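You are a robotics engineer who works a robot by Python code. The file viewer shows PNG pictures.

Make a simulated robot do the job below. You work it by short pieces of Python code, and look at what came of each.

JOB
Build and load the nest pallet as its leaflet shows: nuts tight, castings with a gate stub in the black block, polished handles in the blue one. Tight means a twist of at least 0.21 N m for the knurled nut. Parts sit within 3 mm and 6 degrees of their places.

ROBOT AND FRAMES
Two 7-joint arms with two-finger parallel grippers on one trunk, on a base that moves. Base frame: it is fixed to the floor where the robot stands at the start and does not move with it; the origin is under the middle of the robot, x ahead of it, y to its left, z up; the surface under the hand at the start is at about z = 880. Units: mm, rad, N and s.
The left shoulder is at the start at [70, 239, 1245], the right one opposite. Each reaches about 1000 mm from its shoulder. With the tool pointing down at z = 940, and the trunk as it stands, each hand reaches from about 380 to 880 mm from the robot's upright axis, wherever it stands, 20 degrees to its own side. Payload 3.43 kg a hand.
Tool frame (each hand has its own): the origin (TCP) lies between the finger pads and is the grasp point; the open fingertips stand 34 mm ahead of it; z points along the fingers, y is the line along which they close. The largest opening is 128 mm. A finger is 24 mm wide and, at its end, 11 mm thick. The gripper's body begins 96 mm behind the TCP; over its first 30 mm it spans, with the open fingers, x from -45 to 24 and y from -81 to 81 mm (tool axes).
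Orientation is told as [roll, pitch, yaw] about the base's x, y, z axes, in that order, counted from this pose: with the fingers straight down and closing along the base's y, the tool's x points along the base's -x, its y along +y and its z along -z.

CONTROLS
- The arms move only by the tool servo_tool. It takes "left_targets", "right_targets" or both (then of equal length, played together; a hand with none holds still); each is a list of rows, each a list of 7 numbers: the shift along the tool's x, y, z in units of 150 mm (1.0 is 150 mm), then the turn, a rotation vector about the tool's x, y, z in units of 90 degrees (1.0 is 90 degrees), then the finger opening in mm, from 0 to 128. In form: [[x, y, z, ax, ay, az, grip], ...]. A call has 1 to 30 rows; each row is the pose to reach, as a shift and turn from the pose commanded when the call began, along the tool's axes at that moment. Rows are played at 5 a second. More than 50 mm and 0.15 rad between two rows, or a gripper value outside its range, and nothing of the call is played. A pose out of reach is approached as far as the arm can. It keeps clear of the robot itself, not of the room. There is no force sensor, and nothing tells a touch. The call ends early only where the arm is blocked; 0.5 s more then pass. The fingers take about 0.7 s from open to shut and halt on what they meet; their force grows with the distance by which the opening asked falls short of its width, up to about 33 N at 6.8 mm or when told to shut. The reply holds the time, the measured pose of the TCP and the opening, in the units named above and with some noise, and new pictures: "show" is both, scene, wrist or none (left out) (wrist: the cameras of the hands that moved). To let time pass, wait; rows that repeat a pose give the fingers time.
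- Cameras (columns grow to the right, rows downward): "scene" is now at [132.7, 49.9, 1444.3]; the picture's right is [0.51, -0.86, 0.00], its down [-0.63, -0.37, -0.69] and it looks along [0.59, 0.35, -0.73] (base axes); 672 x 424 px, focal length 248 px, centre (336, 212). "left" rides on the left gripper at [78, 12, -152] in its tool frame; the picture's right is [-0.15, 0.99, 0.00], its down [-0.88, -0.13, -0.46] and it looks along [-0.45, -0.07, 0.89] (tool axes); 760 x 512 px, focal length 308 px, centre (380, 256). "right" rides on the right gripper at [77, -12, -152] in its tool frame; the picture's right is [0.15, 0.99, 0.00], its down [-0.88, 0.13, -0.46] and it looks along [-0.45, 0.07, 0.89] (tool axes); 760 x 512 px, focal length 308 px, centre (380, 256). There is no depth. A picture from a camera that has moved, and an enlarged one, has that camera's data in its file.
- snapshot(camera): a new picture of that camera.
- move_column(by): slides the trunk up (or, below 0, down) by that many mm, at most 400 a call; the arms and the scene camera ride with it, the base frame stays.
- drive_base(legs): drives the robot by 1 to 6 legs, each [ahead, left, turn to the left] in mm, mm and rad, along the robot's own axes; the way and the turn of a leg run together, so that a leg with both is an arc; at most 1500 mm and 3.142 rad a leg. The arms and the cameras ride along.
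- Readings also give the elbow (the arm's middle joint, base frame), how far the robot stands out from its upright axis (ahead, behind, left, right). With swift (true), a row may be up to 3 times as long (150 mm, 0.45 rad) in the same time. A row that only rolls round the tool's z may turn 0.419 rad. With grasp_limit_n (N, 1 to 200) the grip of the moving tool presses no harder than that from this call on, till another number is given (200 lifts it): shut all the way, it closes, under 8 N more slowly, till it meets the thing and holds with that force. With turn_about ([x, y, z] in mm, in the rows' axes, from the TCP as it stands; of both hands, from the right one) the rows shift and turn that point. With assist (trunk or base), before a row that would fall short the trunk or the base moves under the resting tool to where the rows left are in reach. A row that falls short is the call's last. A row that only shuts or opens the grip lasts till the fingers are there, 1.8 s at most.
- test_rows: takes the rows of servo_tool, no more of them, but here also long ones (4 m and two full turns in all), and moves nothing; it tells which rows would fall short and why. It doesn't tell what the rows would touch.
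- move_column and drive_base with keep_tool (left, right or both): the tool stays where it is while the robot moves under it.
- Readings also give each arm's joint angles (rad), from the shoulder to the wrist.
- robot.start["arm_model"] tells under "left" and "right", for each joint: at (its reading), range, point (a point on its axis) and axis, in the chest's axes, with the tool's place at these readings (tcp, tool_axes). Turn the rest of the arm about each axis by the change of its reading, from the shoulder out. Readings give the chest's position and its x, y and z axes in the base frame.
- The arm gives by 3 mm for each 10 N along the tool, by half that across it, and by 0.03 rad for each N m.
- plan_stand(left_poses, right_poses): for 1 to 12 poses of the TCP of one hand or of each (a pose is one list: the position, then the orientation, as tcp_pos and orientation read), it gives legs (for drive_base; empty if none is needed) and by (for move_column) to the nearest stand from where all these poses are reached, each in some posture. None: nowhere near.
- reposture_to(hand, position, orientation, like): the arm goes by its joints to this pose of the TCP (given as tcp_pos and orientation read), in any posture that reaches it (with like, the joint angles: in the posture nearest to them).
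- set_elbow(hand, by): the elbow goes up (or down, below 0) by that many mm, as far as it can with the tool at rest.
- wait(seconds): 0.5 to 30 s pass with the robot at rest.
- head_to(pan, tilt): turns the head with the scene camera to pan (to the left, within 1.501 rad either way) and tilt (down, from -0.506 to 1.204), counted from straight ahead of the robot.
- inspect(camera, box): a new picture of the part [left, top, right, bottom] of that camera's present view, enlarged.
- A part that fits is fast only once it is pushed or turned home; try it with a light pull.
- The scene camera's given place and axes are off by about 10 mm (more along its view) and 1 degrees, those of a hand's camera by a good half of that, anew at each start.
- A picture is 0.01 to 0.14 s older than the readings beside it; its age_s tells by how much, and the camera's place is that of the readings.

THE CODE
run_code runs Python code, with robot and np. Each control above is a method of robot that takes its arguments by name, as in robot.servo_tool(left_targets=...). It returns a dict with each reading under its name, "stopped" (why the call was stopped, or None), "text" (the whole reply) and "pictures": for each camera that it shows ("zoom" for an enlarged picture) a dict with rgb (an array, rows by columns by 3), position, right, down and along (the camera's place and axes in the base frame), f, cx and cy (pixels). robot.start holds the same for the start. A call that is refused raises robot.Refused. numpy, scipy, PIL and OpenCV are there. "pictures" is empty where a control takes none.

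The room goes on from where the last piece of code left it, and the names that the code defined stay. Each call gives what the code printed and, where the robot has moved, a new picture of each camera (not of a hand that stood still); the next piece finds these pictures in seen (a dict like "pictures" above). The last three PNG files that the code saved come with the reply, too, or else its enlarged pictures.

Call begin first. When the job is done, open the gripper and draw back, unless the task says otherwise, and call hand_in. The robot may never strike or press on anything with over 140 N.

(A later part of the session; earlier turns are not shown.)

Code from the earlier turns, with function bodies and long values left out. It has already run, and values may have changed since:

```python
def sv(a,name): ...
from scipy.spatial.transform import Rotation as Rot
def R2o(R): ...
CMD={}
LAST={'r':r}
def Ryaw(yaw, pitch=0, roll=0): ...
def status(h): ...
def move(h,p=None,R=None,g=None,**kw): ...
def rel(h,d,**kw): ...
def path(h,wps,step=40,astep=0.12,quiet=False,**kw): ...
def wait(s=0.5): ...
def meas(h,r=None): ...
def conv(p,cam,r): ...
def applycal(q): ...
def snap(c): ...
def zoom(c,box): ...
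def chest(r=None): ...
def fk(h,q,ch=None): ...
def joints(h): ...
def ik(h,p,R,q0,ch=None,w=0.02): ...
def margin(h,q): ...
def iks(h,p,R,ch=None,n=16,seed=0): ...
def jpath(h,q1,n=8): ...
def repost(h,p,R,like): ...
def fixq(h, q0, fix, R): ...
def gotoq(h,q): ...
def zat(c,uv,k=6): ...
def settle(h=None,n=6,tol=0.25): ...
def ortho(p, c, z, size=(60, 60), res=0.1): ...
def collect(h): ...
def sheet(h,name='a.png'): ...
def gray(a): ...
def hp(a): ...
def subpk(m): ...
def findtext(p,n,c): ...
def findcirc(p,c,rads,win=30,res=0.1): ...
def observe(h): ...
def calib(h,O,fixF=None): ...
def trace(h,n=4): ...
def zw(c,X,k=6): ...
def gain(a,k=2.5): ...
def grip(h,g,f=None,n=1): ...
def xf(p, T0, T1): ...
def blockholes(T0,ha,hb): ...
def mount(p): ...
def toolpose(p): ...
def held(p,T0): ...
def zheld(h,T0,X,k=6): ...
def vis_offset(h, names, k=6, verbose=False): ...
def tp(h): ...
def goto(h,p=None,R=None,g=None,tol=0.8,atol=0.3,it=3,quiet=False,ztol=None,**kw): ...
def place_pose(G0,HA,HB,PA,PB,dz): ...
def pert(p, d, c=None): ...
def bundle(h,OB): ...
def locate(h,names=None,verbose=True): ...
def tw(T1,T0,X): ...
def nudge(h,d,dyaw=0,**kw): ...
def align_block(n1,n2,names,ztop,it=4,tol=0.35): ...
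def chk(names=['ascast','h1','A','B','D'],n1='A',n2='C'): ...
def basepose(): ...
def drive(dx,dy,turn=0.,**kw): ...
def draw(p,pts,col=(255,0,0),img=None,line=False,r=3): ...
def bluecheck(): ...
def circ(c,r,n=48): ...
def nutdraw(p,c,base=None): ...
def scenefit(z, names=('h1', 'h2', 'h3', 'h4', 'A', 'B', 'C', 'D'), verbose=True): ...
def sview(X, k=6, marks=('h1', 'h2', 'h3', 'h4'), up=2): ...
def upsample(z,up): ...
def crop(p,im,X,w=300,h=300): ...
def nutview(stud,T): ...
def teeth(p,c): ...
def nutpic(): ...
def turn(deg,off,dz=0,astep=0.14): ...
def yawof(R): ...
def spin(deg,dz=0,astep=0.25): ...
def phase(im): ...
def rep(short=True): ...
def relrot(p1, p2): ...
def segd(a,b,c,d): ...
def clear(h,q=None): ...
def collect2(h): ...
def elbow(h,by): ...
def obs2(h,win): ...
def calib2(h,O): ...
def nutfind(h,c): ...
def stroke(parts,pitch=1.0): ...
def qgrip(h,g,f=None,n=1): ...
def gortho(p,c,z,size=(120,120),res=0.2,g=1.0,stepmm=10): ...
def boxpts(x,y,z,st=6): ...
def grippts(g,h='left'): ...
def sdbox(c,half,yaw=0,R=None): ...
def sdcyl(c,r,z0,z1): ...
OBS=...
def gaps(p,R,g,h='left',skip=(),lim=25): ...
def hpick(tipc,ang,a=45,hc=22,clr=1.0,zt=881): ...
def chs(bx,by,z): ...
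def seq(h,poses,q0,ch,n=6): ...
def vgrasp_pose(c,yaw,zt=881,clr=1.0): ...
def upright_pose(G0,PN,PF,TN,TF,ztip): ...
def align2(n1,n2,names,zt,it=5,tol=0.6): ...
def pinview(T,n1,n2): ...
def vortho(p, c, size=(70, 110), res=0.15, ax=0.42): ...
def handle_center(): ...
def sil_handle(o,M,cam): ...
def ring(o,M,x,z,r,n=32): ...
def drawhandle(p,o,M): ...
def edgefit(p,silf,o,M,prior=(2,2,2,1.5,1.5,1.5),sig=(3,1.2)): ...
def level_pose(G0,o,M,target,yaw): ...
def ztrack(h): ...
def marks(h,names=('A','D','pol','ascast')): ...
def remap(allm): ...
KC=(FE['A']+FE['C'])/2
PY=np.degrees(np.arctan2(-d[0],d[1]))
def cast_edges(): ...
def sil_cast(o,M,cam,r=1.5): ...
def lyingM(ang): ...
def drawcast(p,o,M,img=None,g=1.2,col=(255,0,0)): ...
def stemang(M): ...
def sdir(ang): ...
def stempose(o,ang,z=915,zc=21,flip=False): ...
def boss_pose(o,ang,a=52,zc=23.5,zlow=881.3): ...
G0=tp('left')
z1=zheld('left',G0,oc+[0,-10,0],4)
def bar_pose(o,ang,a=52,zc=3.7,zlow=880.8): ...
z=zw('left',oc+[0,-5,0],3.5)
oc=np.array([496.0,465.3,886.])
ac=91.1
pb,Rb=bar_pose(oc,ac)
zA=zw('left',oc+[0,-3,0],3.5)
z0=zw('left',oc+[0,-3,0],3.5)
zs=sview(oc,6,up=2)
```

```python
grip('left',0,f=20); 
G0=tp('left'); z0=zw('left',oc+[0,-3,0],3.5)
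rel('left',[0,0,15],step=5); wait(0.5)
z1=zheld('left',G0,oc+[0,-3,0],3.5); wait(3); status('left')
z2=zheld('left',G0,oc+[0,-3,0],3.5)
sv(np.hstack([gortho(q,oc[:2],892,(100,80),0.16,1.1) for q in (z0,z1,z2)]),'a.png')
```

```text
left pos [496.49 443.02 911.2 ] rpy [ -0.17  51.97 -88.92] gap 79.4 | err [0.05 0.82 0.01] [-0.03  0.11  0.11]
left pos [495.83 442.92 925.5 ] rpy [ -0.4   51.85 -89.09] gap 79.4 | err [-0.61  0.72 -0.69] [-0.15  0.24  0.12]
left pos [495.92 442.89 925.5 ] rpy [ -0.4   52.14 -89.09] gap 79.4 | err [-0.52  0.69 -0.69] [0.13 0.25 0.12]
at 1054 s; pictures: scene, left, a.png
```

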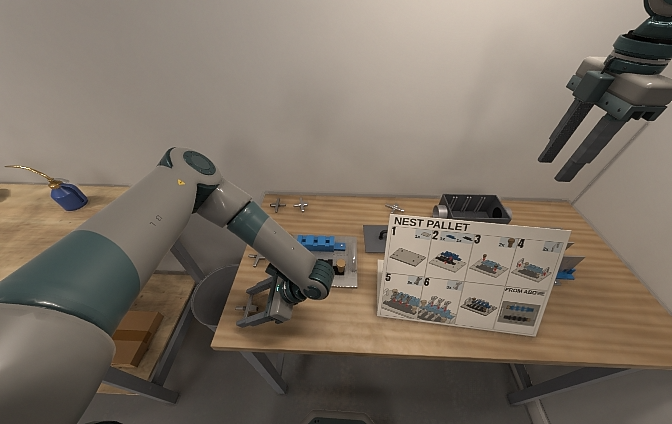

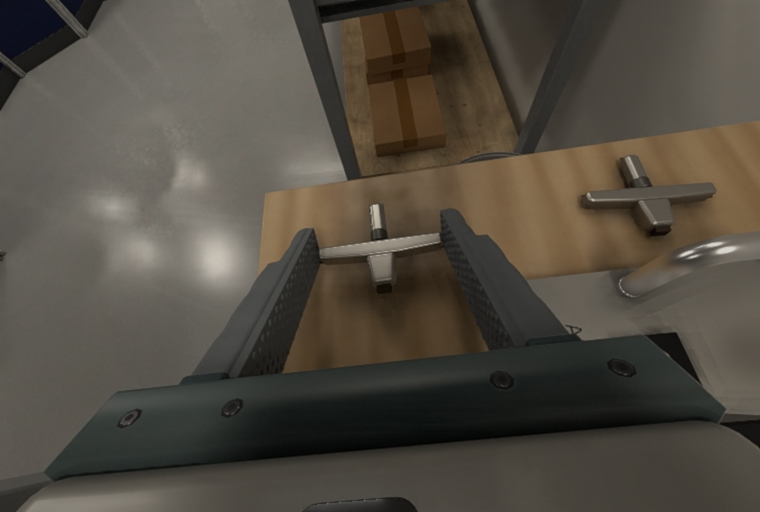

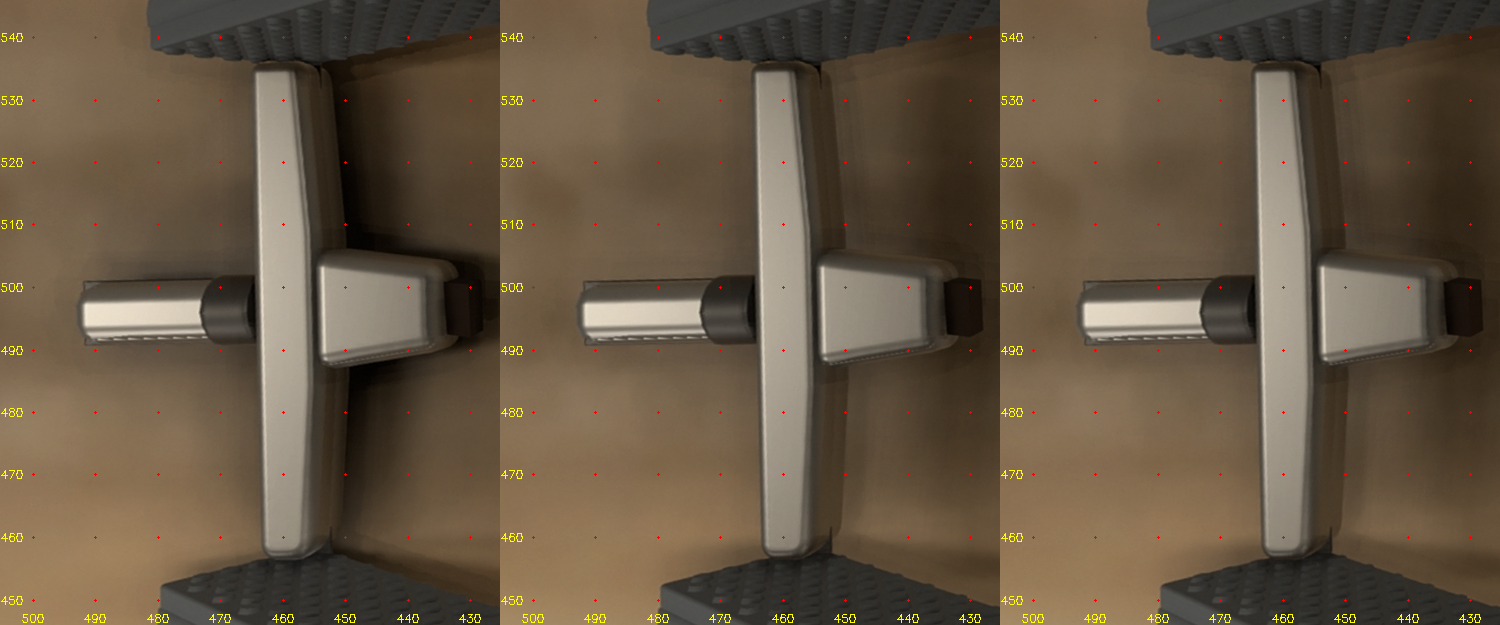

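```python
oc=np.array([496.3,464.7,886.]); Mc=lyingM(91.0)
def slot(C,k,z=923.3): return np.array([C[0]-k*40.1*np.sin(np.radians(PY)),C[1]+k*40.1*np.cos(np.radians(PY)),z])
def castpose(G0,o,M,target,tilt,yaw=PY):
    # tilt 90 = lying with stem to +Y, 0 = upright
    Mt=Rot.from_euler('z',yaw,degrees=True).as_matrix()@Rot.from_euler('x',tilt,degrees=True).as_matrix()@M.T
    return np.array(target,float)+Mt@(G0[0]-o),Mt@G0[1]
W=[castpose(G0,oc,Mc,(496,464-(90-t)/90*130,905+(90-t)/90*35),t) for t in np.linspace(90,0,16)]
T1=slot(KC,-1); ph,Rh=castpose(G0,oc,Mc,T1+[0,0,45],0); pe,Re=castpose(G0,oc,Mc,T1,0)
print(gaps(*W[0],80),gaps(*W[7],80),gaps(*W[-1],80),gaps(ph,Rh,80),gaps(pe,Re,86),pe,np.degrees(R2o(Re)))
seq('left',[CMD['left'],W[5],W[10],W[15],(ph,Rh),(pe,Re)],joints('left'),chest())
path('left',[(p,R,None) for p,R in W],step=30,astep=0.12); print(joints('left'))
wait(0.5)
z3=zheld('left',G0,oc+[0,-3,0],3.5); sv(gortho(z3,oc[:2],892,(100,80),0.16,1.3),'a.png')
zs=sview(tw(tp('left'),G0,oc),6,up=2); sv(zs['rgb'],'c.png')
```

```text
[(19.7, 'tip', 'table')] [] [] [] [(11.9, 'finger', 'blue'), (17.4, 'tip', 'plate'), (20.9, 'tip', 'blue'), (22.6, 'finger', 'black'), (22.6, 'tip', 'black')] [632.51 277.9  946.22] [ -0.16 -37.93 -89.44]
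   [496. 442. 926.] [ 1.43  0.22 -2.37  1.92  1.36 -1.73  0.3 ] err 0.0 margin 0.2 elbow [ 563.  497. 1300.]
   [496. 413. 950.] [ 1.53  0.5  -2.23  2.17  1.21 -1.42  0.21] err 0.0 margin 0.22 elbow [ 535.  608. 1349.]
   [496. 388. 961.] [ 1.51  0.82 -2.14  2.25  1.13 -1.   -0.02] err 0.0 margin 0.26 elbow [ 459.  719. 1349.]
   [496. 359. 963.] [ 1.4   1.01 -2.12  2.16  1.44 -0.45 -0.55] err 0.0 margin 0.26 elbow [ 391.  774. 1325.]
   [633. 278. 991.] [ 1.43  0.73 -1.95  1.82  1.8  -0.57 -0.72] err 0.0 margin 0.4 elbow [ 482.  688. 1324.]
   [633. 278. 946.] [ 1.35  0.7  -1.95  1.75  1.8  -0.53 -0.78] err 0.0 margin 0.61 elbow [ 483.  679. 1296.]
left pos [497.68 357.41 965.3 ] rpy [ -0.46 -38.16 -89.27] gap 79.4 | err [ 2.09 -1.79  2.38] [-0.23  0.23 -0.01]
[ 1.34  1.02 -2.02  2.17  1.42 -0.51 -0.53]
scene shift []
at 1059 s; pictures: scene, left, a.png, c.png
```

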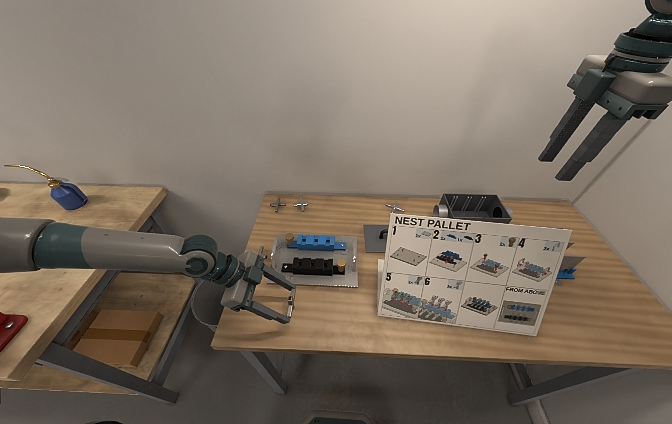

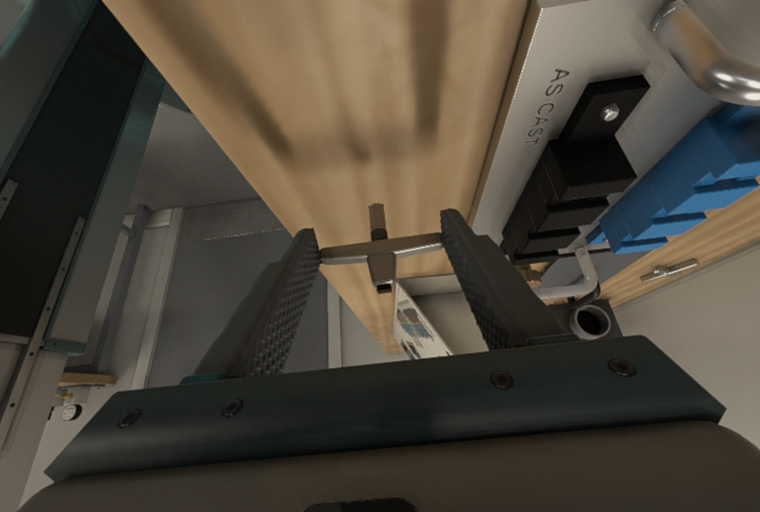

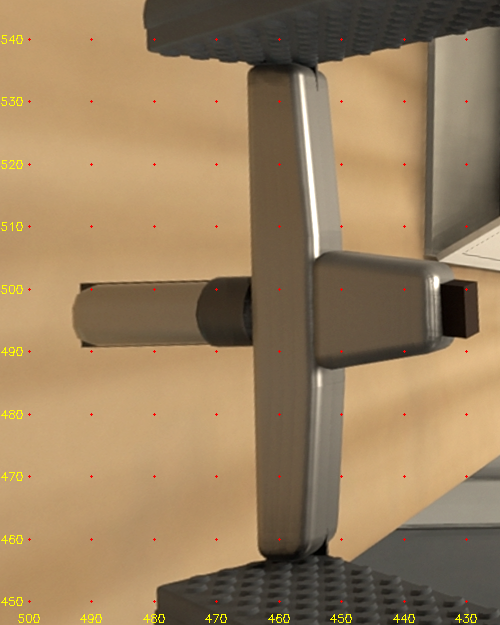

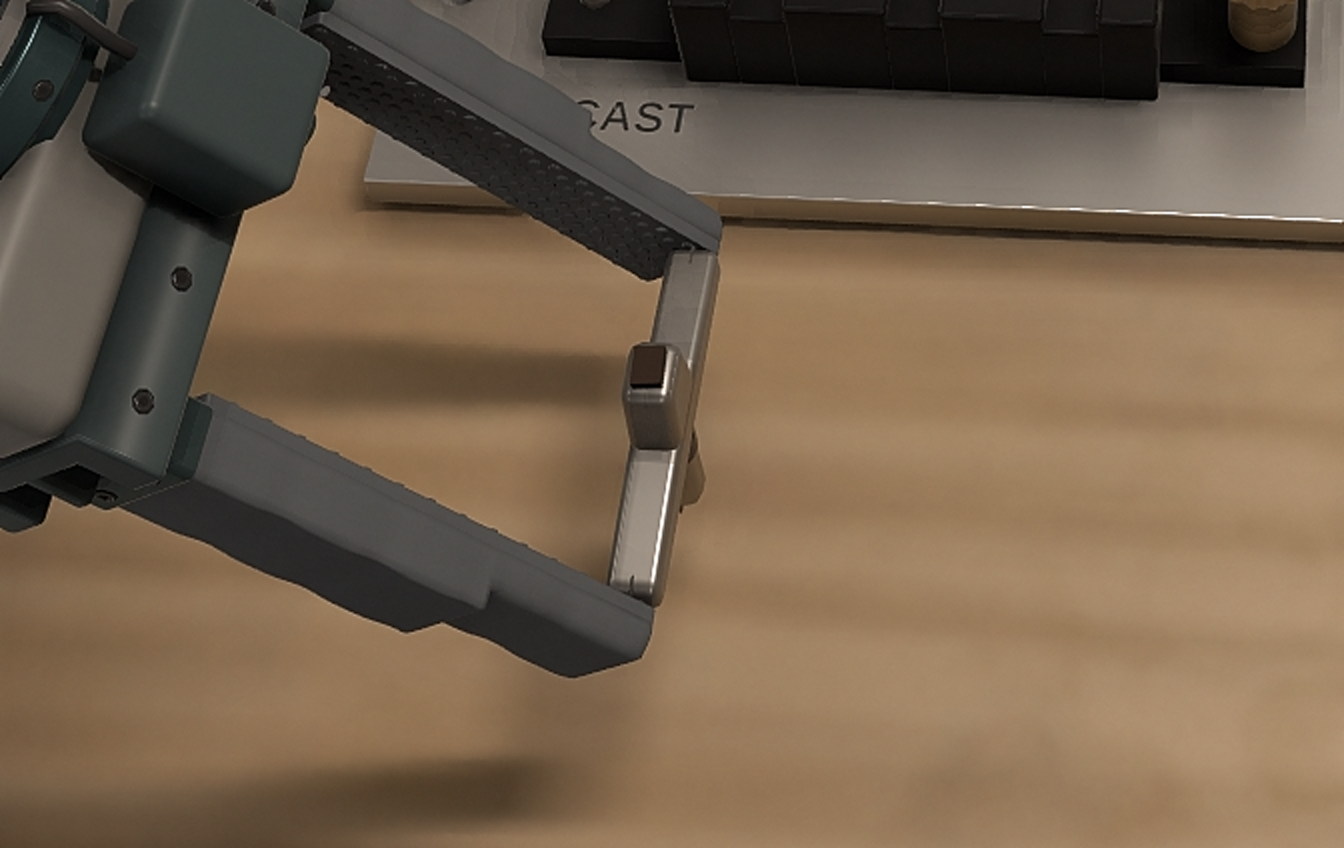

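```python
path('left',[(CMD['left'][0]+[0,0,35],None,None),(ph+[0,0,8],Rh,None)],step=12)
goto('left',ph-[0,0,5],Rh,step=5,it=2)
def slotlines(T,w=18):
    M=Rot.from_euler('z',PY,degrees=True).as_matrix(); L=[]
    for s in (-7,7): L.append([(-w,s,0),(-w,s,6),(w,s,6),(w,s,0)])
    L.append([(-6.25,-7,0),(-6.25,7,0)]); L.append([(6.25,-7,0),(6.25,7,0)])
    return [np.array(l,float)@M.T+T for l in L]
def drawslot(p,T,img,col=(0,255,0)):
    for l in slotlines(T): img=draw(p,l,col,img=img,line=True)
    return img
def castnow(T): return tw(T,G0,oc),T[1]@G0[1].T@Mc
def look(T1,g=2.2):
    z=zw('left',T1+[0,0,18],5); z=upsample(z,1.5) if False else z
    o,M=castnow(toolpose(z)); print('cast at',o-T1,'tip',o+M@[0,0,-29.5]-T1,'rot',np.degrees(Rot.from_matrix(M).as_rotvec()))
    im=gain(z['rgb'],g).copy(); im2=drawslot(z,T1,im.copy()); im2=draw(z,sil_cast(o,M,z['position'])[0],(255,0,0),img=im2,r=1)
    sv(np.hstack([im,im2]),'a.png')
    zs=sview(T1+[0,0,18],6,marks=(),up=3); im=gain(zs['rgb'],g).copy(); im2=drawslot(zs,T1,im.copy()); im2=draw(zs,sil_cast(o,M,zs['position'])[0],(255,0,0),img=im2,r=1)
    sv(np.hstack([crop(zs,im,T1+[0,0,25],700,800),crop(zs,im2,T1+[0,0,25],700,800)]),'b.png')
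    return z,zs
z,zs=look(T1)
```

```text
left pos [634.54 275.75 998.1 ] rpy [ -0.57 -38.16 -89.27] gap 79.4 | err [ 2.03 -2.15 -1.12] [-0.23  0.32 -0.08]
left at [632.15 276.95 986.4 ] camerr [-0.37 -0.95  0.18] [-0.12 -0.22 -0.03] readerr [-1.01  1.08  0.48] gap 79.4 it 2
cast at [-0.29 -1.   40.24] tip [-0.18 -1.06 10.74] rot [-0.13 -0.22  0.6 ]
scene shift []
at 1068 s; pictures: scene, left, a.png, b.png
```

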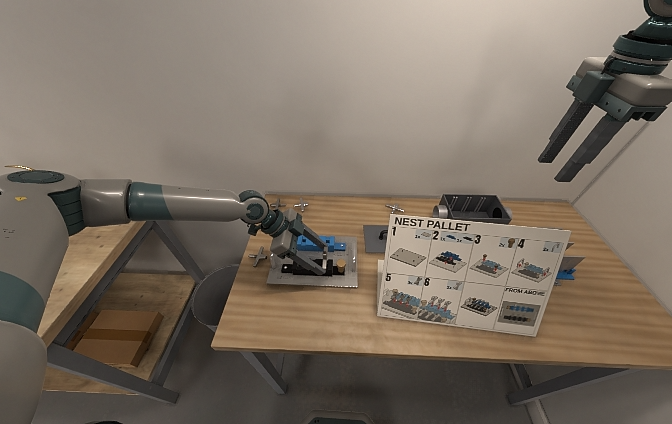

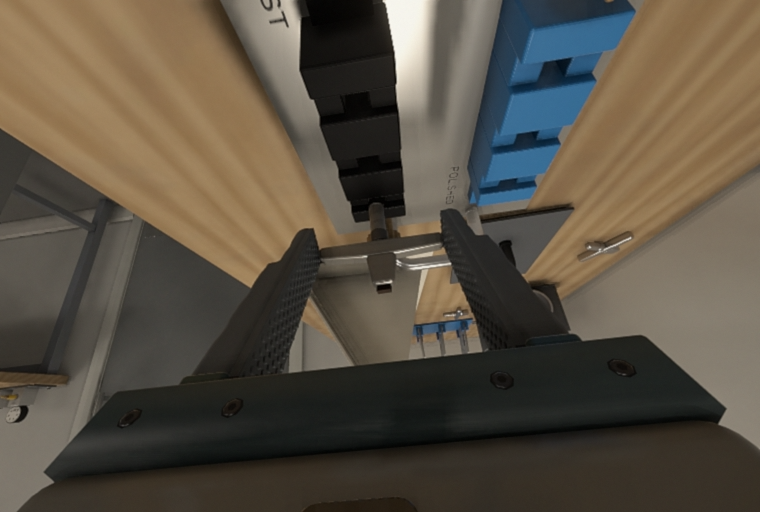

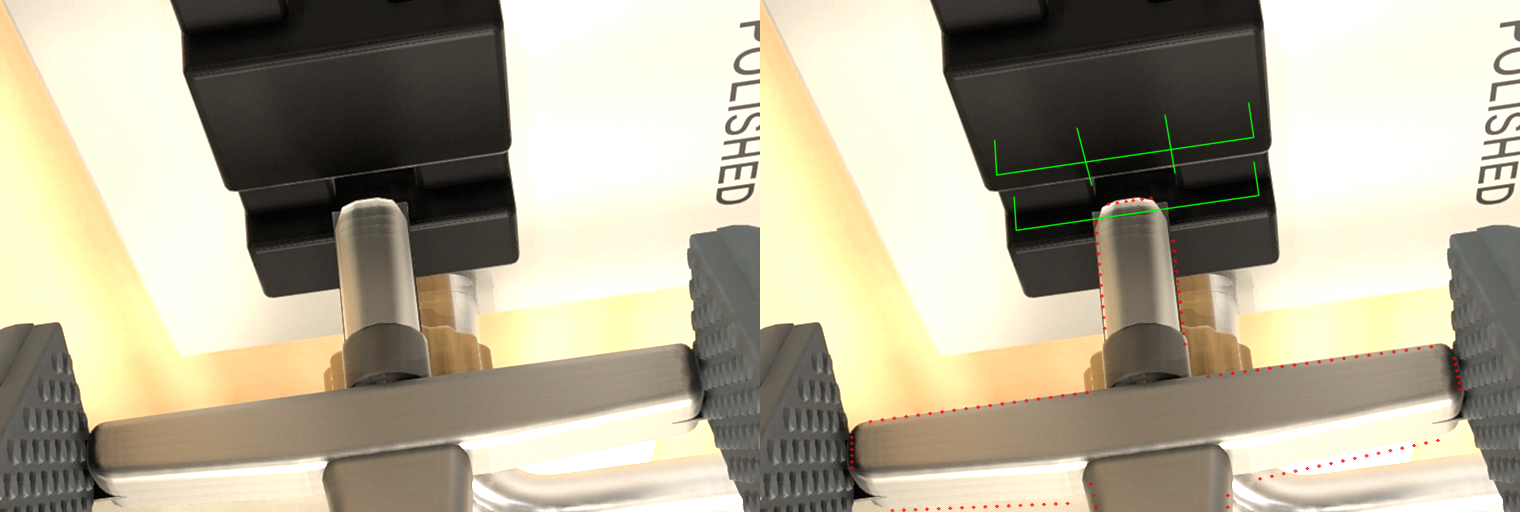

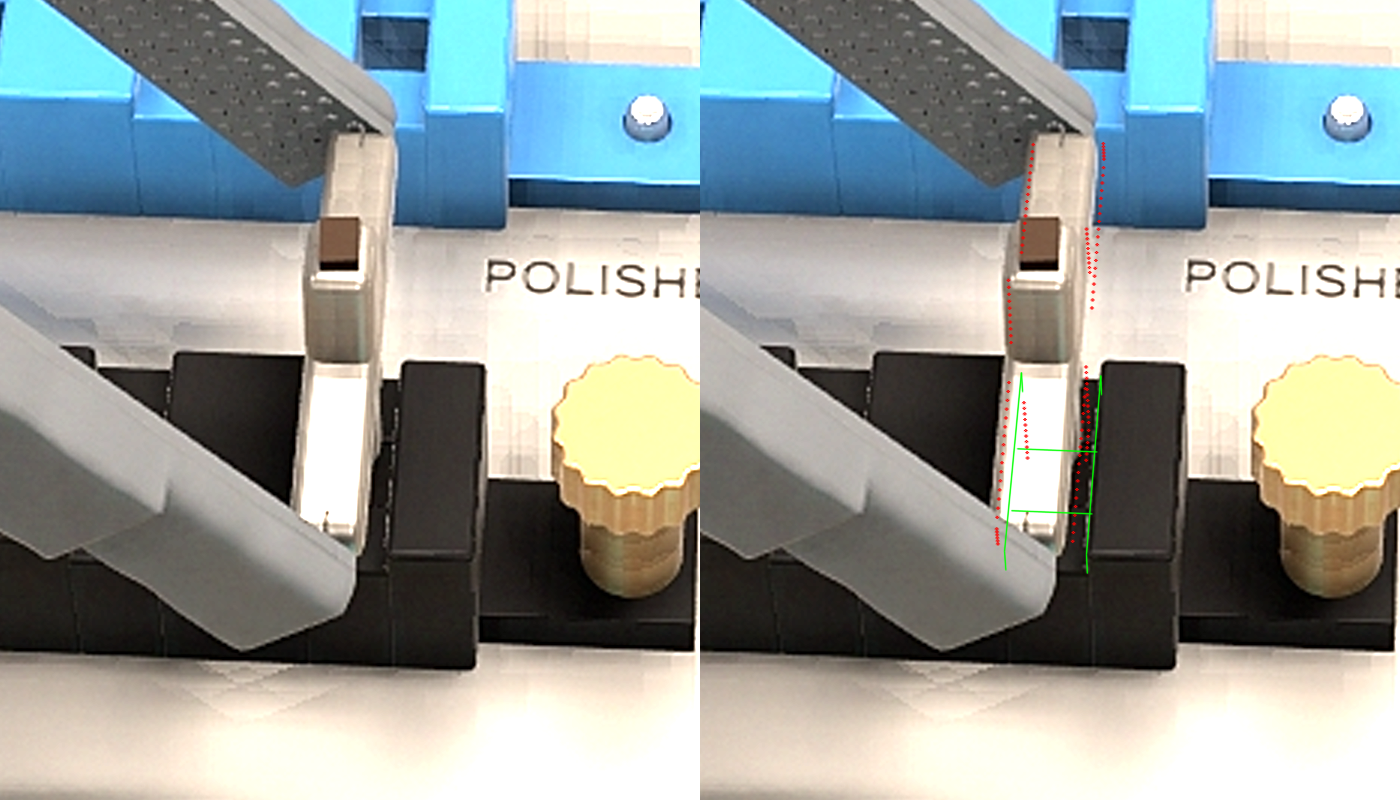

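```python
nudge('left',[0.6,0,-8],step=3); wait(0.5); status('left')
nudge('left',[0,0,-12],step=3); wait(0.5); status('left')
z,zs=look(T1,1.6)
```

```text
left pos [631.85 276.54 978.8 ] rpy [ -0.   -37.59 -89.67] gap 79.4 | err [-1.26 -1.36  0.58] [ 0.34 -0.13 -0.13]
left pos [632.83 277.9  965.  ] rpy [ -0.   -37.59 -89.67] gap 79.4 | err [-0.28 -0.   -1.22] [ 0.34 -0.13 -0.13]
cast at [ 1.52  1.67 18.34] tip [  1.53   1.94 -11.16] rot [ 0.52 -0.03  0.57]
scene shift []
at 1071 s; pictures: scene, left, a.png, b.png
```

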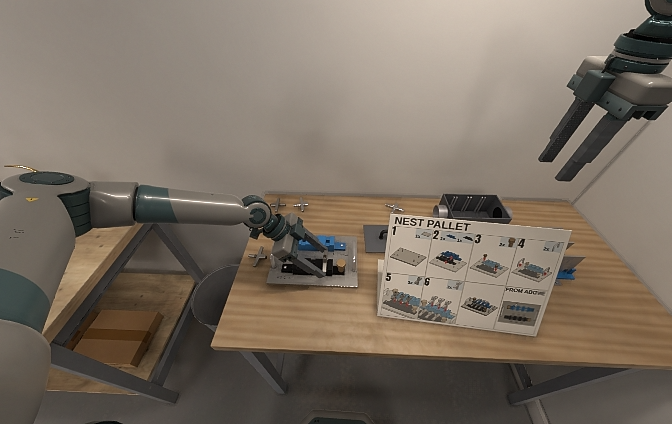

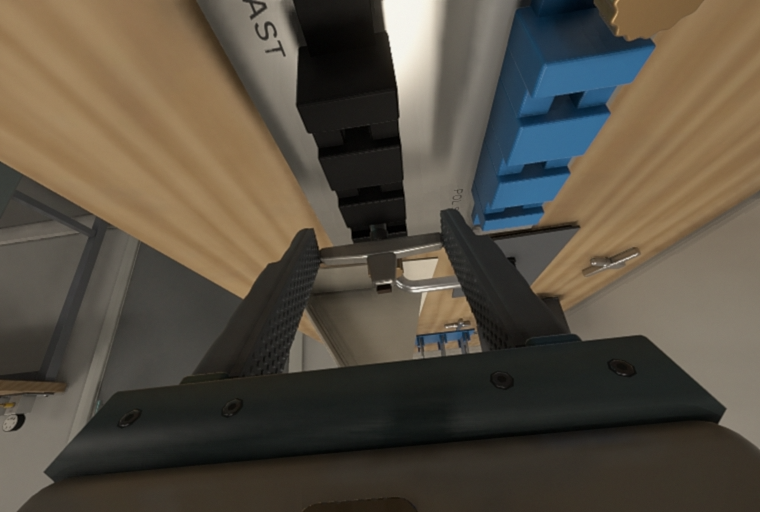

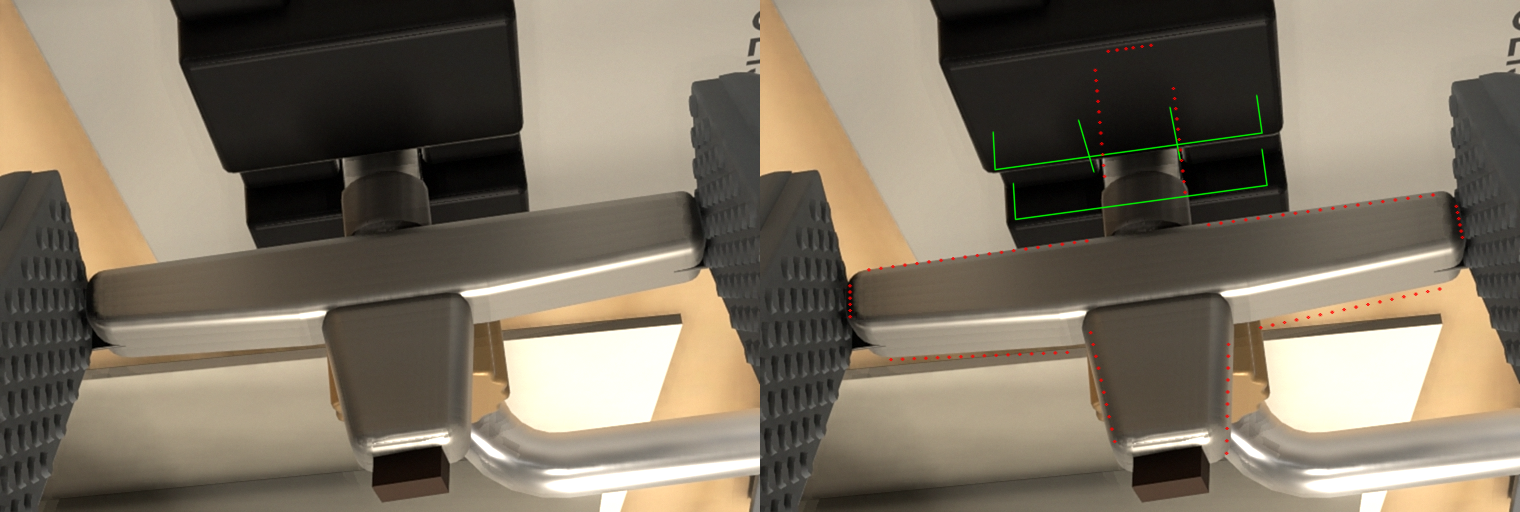

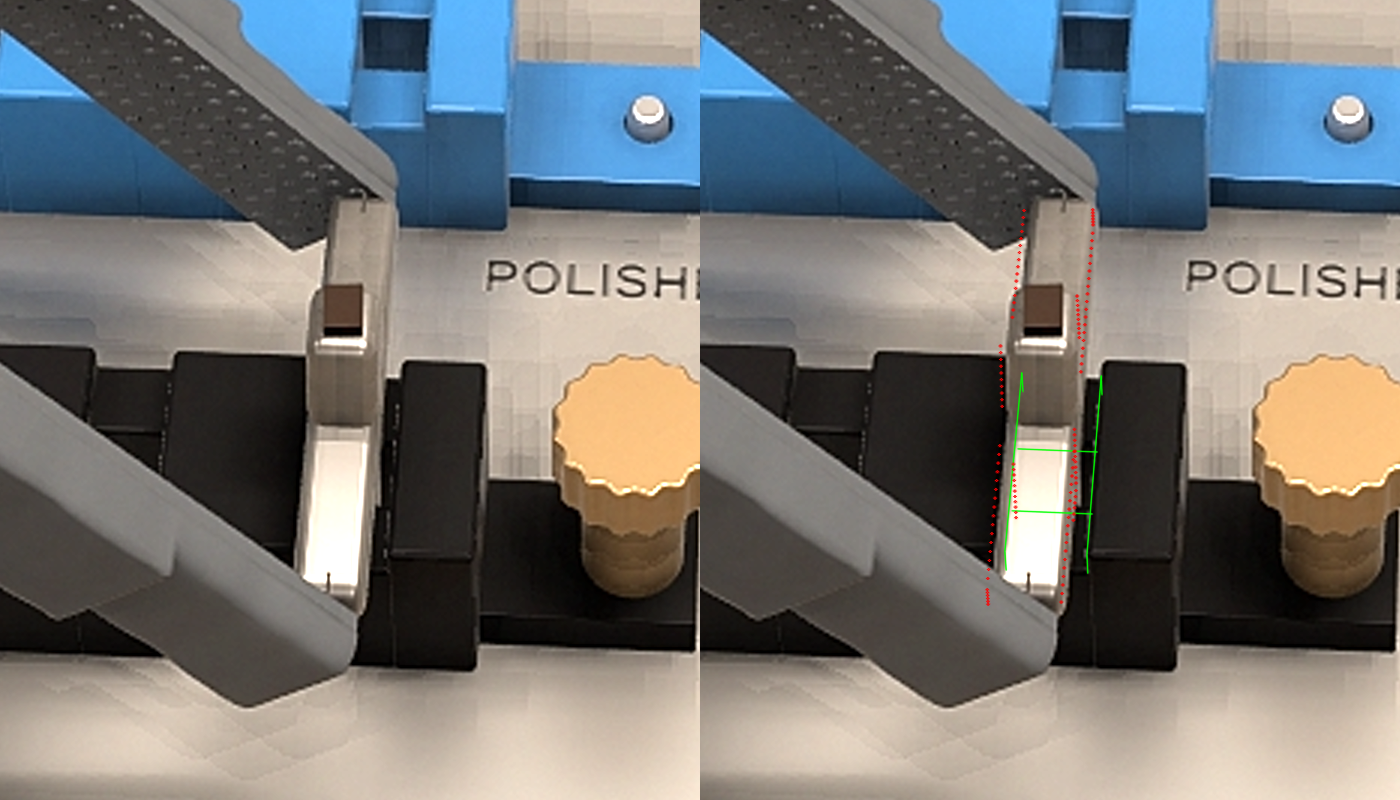

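```python
def lag(n=4):
    E=[]
    for i in range(n):
        s=snap('left'); E.append(toolpose(s)[0]-CMD['left'][0])
    e=np.mean(E,0); print('cmd z',round(CMD['left'][0][2]-pe[2],1),'lag cam',e,'read',meas('left')[0]-CMD['left'][0],'gap',LAST['r']['left_finger_gap']); return e
nudge('left',[-0.3,-0.6,-10],step=3); wait(0.5); lag()
for i in range(4):
    nudge('left',[0,0,-3],step=1.5); wait(0.5); lag()
z,zs=look(T1,1.6)
```

```text
cmd z 10.0 lag cam [-0.49  0.15 -0.12] read [-0.96 -0.44 -0.52] gap 79.4
cmd z 7.0 lag cam [ 0.49 -0.04 -0.65] read [-1.25 -1.61  0.08] gap 79.4
cmd z 4.0 lag cam [-1.21  0.04 -1.07] read [-1.91  0.82  0.08] gap 79.4
cmd z 1.0 lag cam [-0.64 -1.05  2.39] read [-1.72  0.76  2.68] gap 79.4
cmd z -2.0 lag cam [-0.09 -0.1   4.42] read [-1.72  0.76  5.58] gap 79.4
cast at [ 0.26 -0.76  2.48] tip [  0.4   -0.83 -27.02] rot [-0.14 -0.27  0.48]
scene shift []
at 1077 s; pictures: scene, left, a.png, b.png
```

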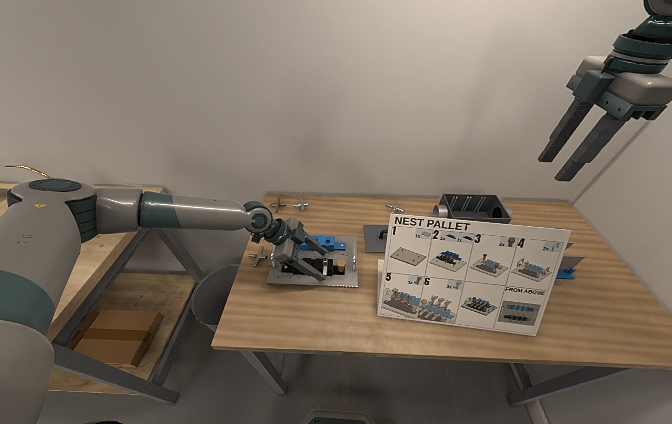

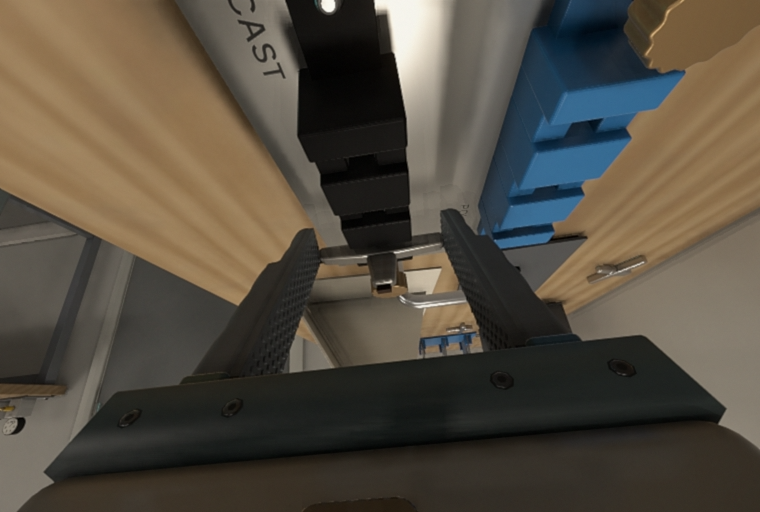

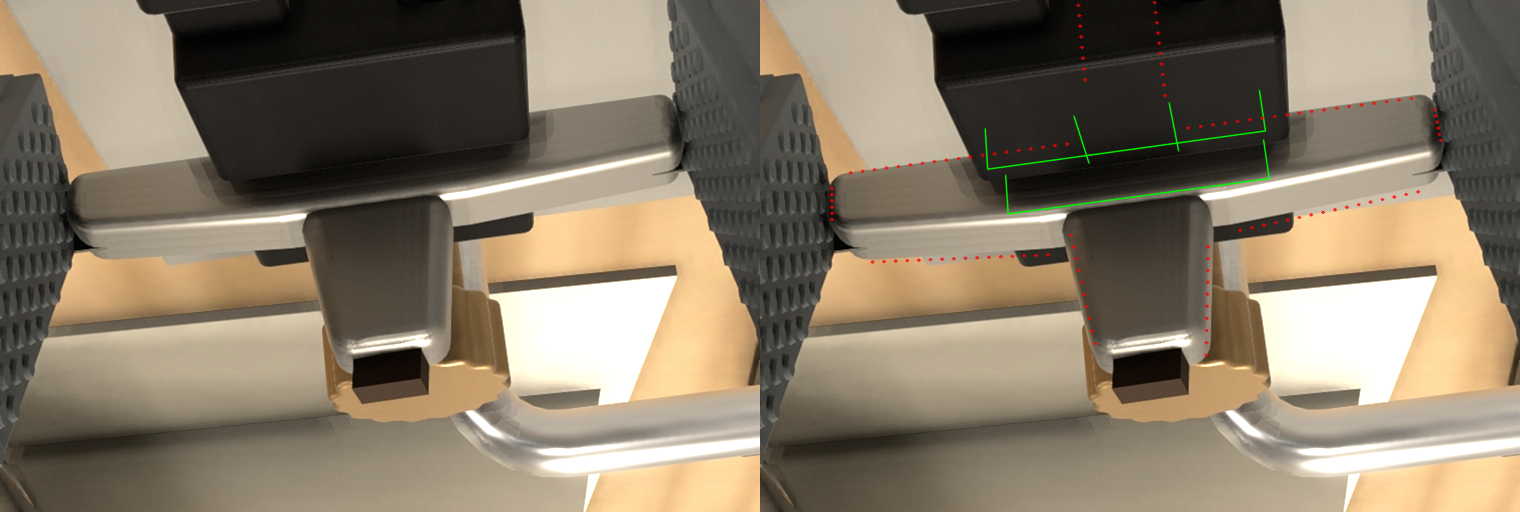

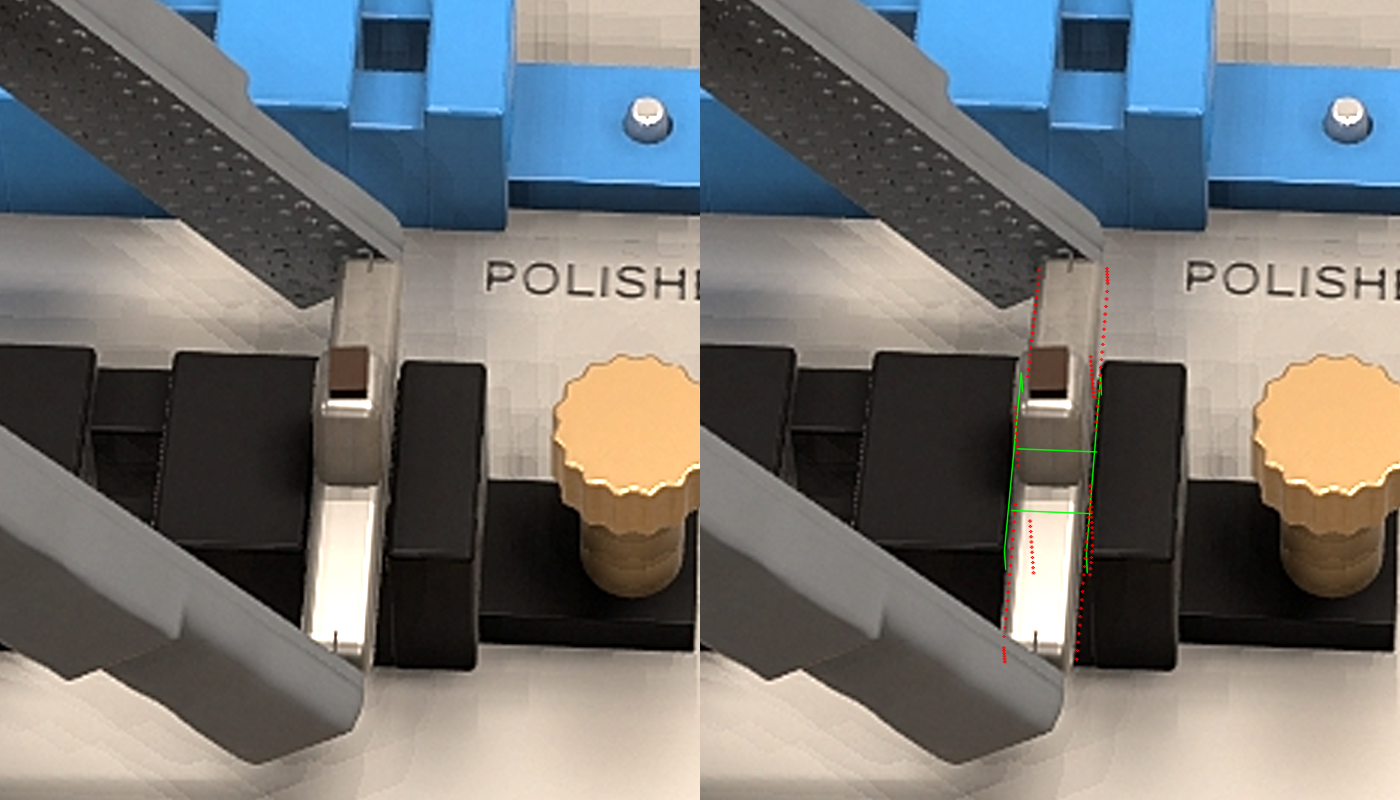

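```python
nudge('left',[0,0,5],step=2.5); wait(0.5); lag()
za=zw('left',T1+[0,0,10],5)
nudge('left',[0,0,3.5],step=1.5); wait(0.5); lag()
zb=zw('left',T1+[0,0,10],5)
sv(np.hstack([gain(za['rgb'],1.6),gain(zb['rgb'],1.6)]),'a.png')
```

```text
cmd z 3.0 lag cam [-0.54 -0.42  1.08] read [-1.59  0.51  0.78] gap 79.4
cmd z 6.5 lag cam [-0.06  0.   -0.49] read [-0.01 -0.13  0.08] gap 79.4
at 1080 s; pictures: scene, a.png
```

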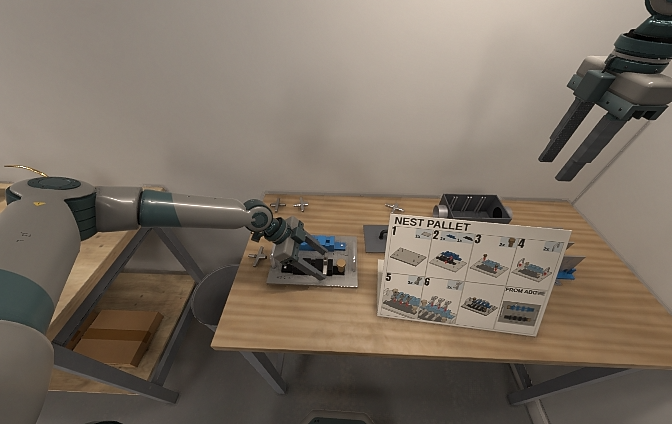

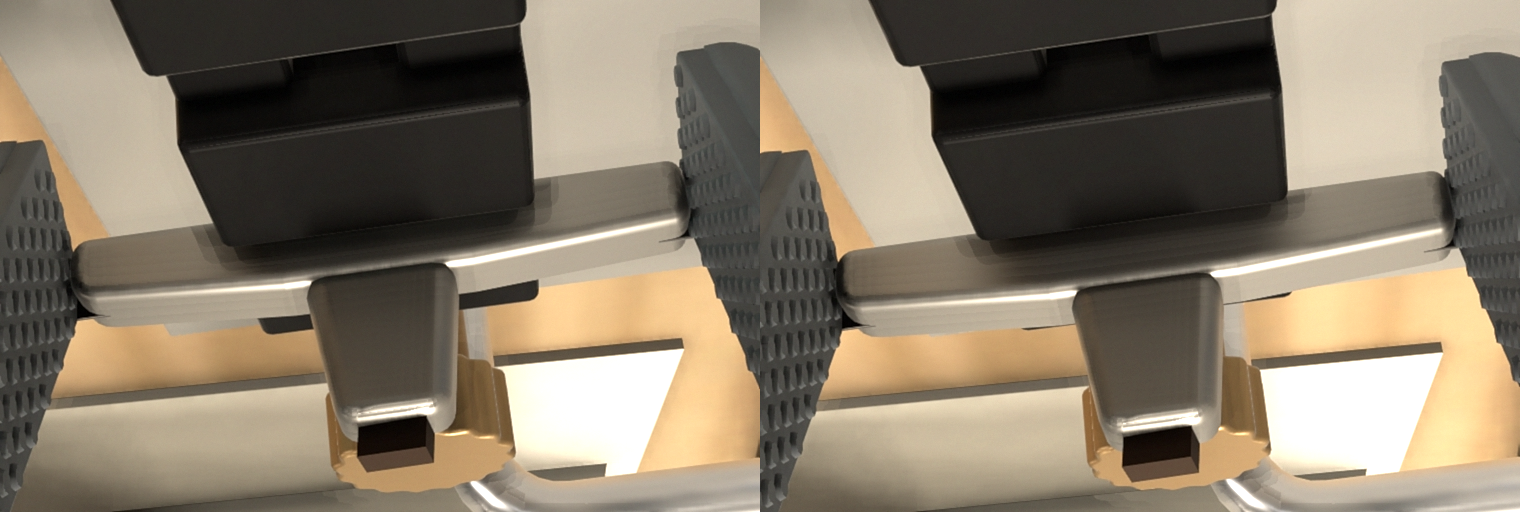

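```python
qgrip('left',0,f=200); wait(0.5)
nudge('left',[0,0,-7],step=2); wait(0.5); lag()
nudge('left',[0,0,-4],step=1.5); wait(1.0); lag()
za=zw('left',T1+[0,0,10],5)
nudge('left',[0,0,7.5],step=2.5); wait(0.5); lag()
nudge('left',[0,0,3.5],step=1.5); wait(0.5); lag()
zb=zw('left',T1+[0,0,10],5)
sv(np.hstack([gain(za['rgb'],1.6),gain(zb['rgb'],1.6)]),'a.png')
```

```text
cmd z -0.5 lag cam [ 0.03 -0.17  3.61] read [-1.09 -0.19  2.78] gap 79.5
cmd z -4.5 lag cam [-0.11  0.94  7.18] read [-1.12  0.03  6.58] gap 79.5
cmd z 3.0 lag cam [-1.41  0.16 -0.33] read [-1.06  0.54  0.78] gap 79.5
cmd z 6.5 lag cam [-1.22 -0.21 -2.23] read [-0.27  0.06 -1.02] gap 79.5
at 1087 s; pictures: scene, a.png
```

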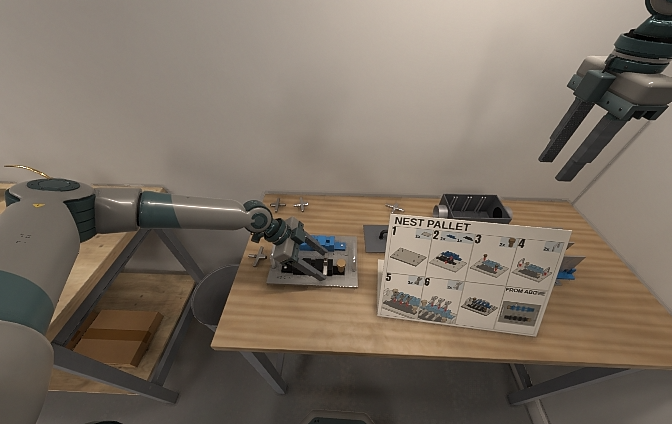

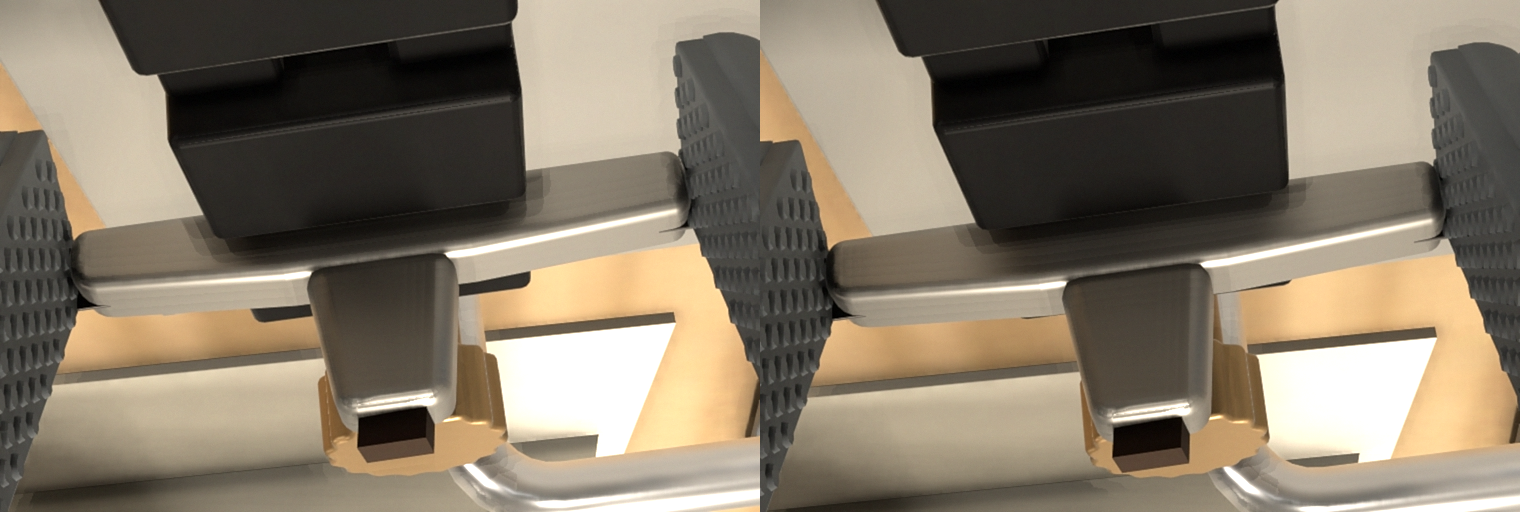

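```python
nudge('left',[0,0,-5],step=2); wait(0.5); lag()
qgrip('left',88); wait(0.5)
path('left',[(CMD['left'][0]+[0,5,25],None,None),(CMD['left'][0]+[0,30,70],None,None)],step=10)
OBS['k1']=sdbox(T1+[0,0,17],(40,6,17),PY)
zs=sview(T1+[0,20,10],6,marks=(),up=2); sv(gain(zs['rgb'],1.5),'a.png')
z=zw('left',T1+[0,0,10],5); sv(gain(z['rgb'],1.5),'b.png')
o3=np.array([680,491,886.]); a3=87.5
p3,R3=stempose(o3,a3,915.5); print(p3,gaps(p3,R3,30,skip=('c3',)))
seq('left',[CMD['left'],(np.r_[p3[:2],1010],R3),(p3,R3),((520,500,930),Ryaw(-90))],joints('left'),chest())
```

```text
cmd z 1.5 lag cam [-2.96 -1.    2.19] read [-1.5  -0.16  2.78] gap 79.5
left pos [ 632.93  306.87 1016.8 ] rpy [  0.06 -37.64 -89.67] gap 88.2 | err [ 0.12 -0.43 -0.92] [ 0.29 -0.17 -0.09]
scene shift []
[680.92 511.98 915.5 ] [(1.5, 'tip', 'table'), (21.5, 'finger', 'table')]
   [ 633.  307. 1018.] [ 1.43  0.81 -1.87  1.85  1.83 -0.66 -0.76] err 0.0 margin 0.66 elbow [ 459.  715. 1327.]
   [ 681.  512. 1010.] [ 1.67  0.82 -2.09  1.7   1.58 -1.11 -0.75] err 0.0 margin 0.47 elbow [ 459.  720. 1395.]
   [681. 512. 916.] [ 1.51  0.76 -2.12  1.58  1.51 -0.97 -0.76] err 0.0 margin 0.44 elbow [ 475.  700. 1342.]
   [520 500 930] [ 1.52  0.96 -2.19  2.12  1.16 -1.04 -0.29] err 0.0 margin 0.37 elbow [ 411.  763. 1349.]
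at 1092 s; pictures: scene, left, a.png, b.png
```

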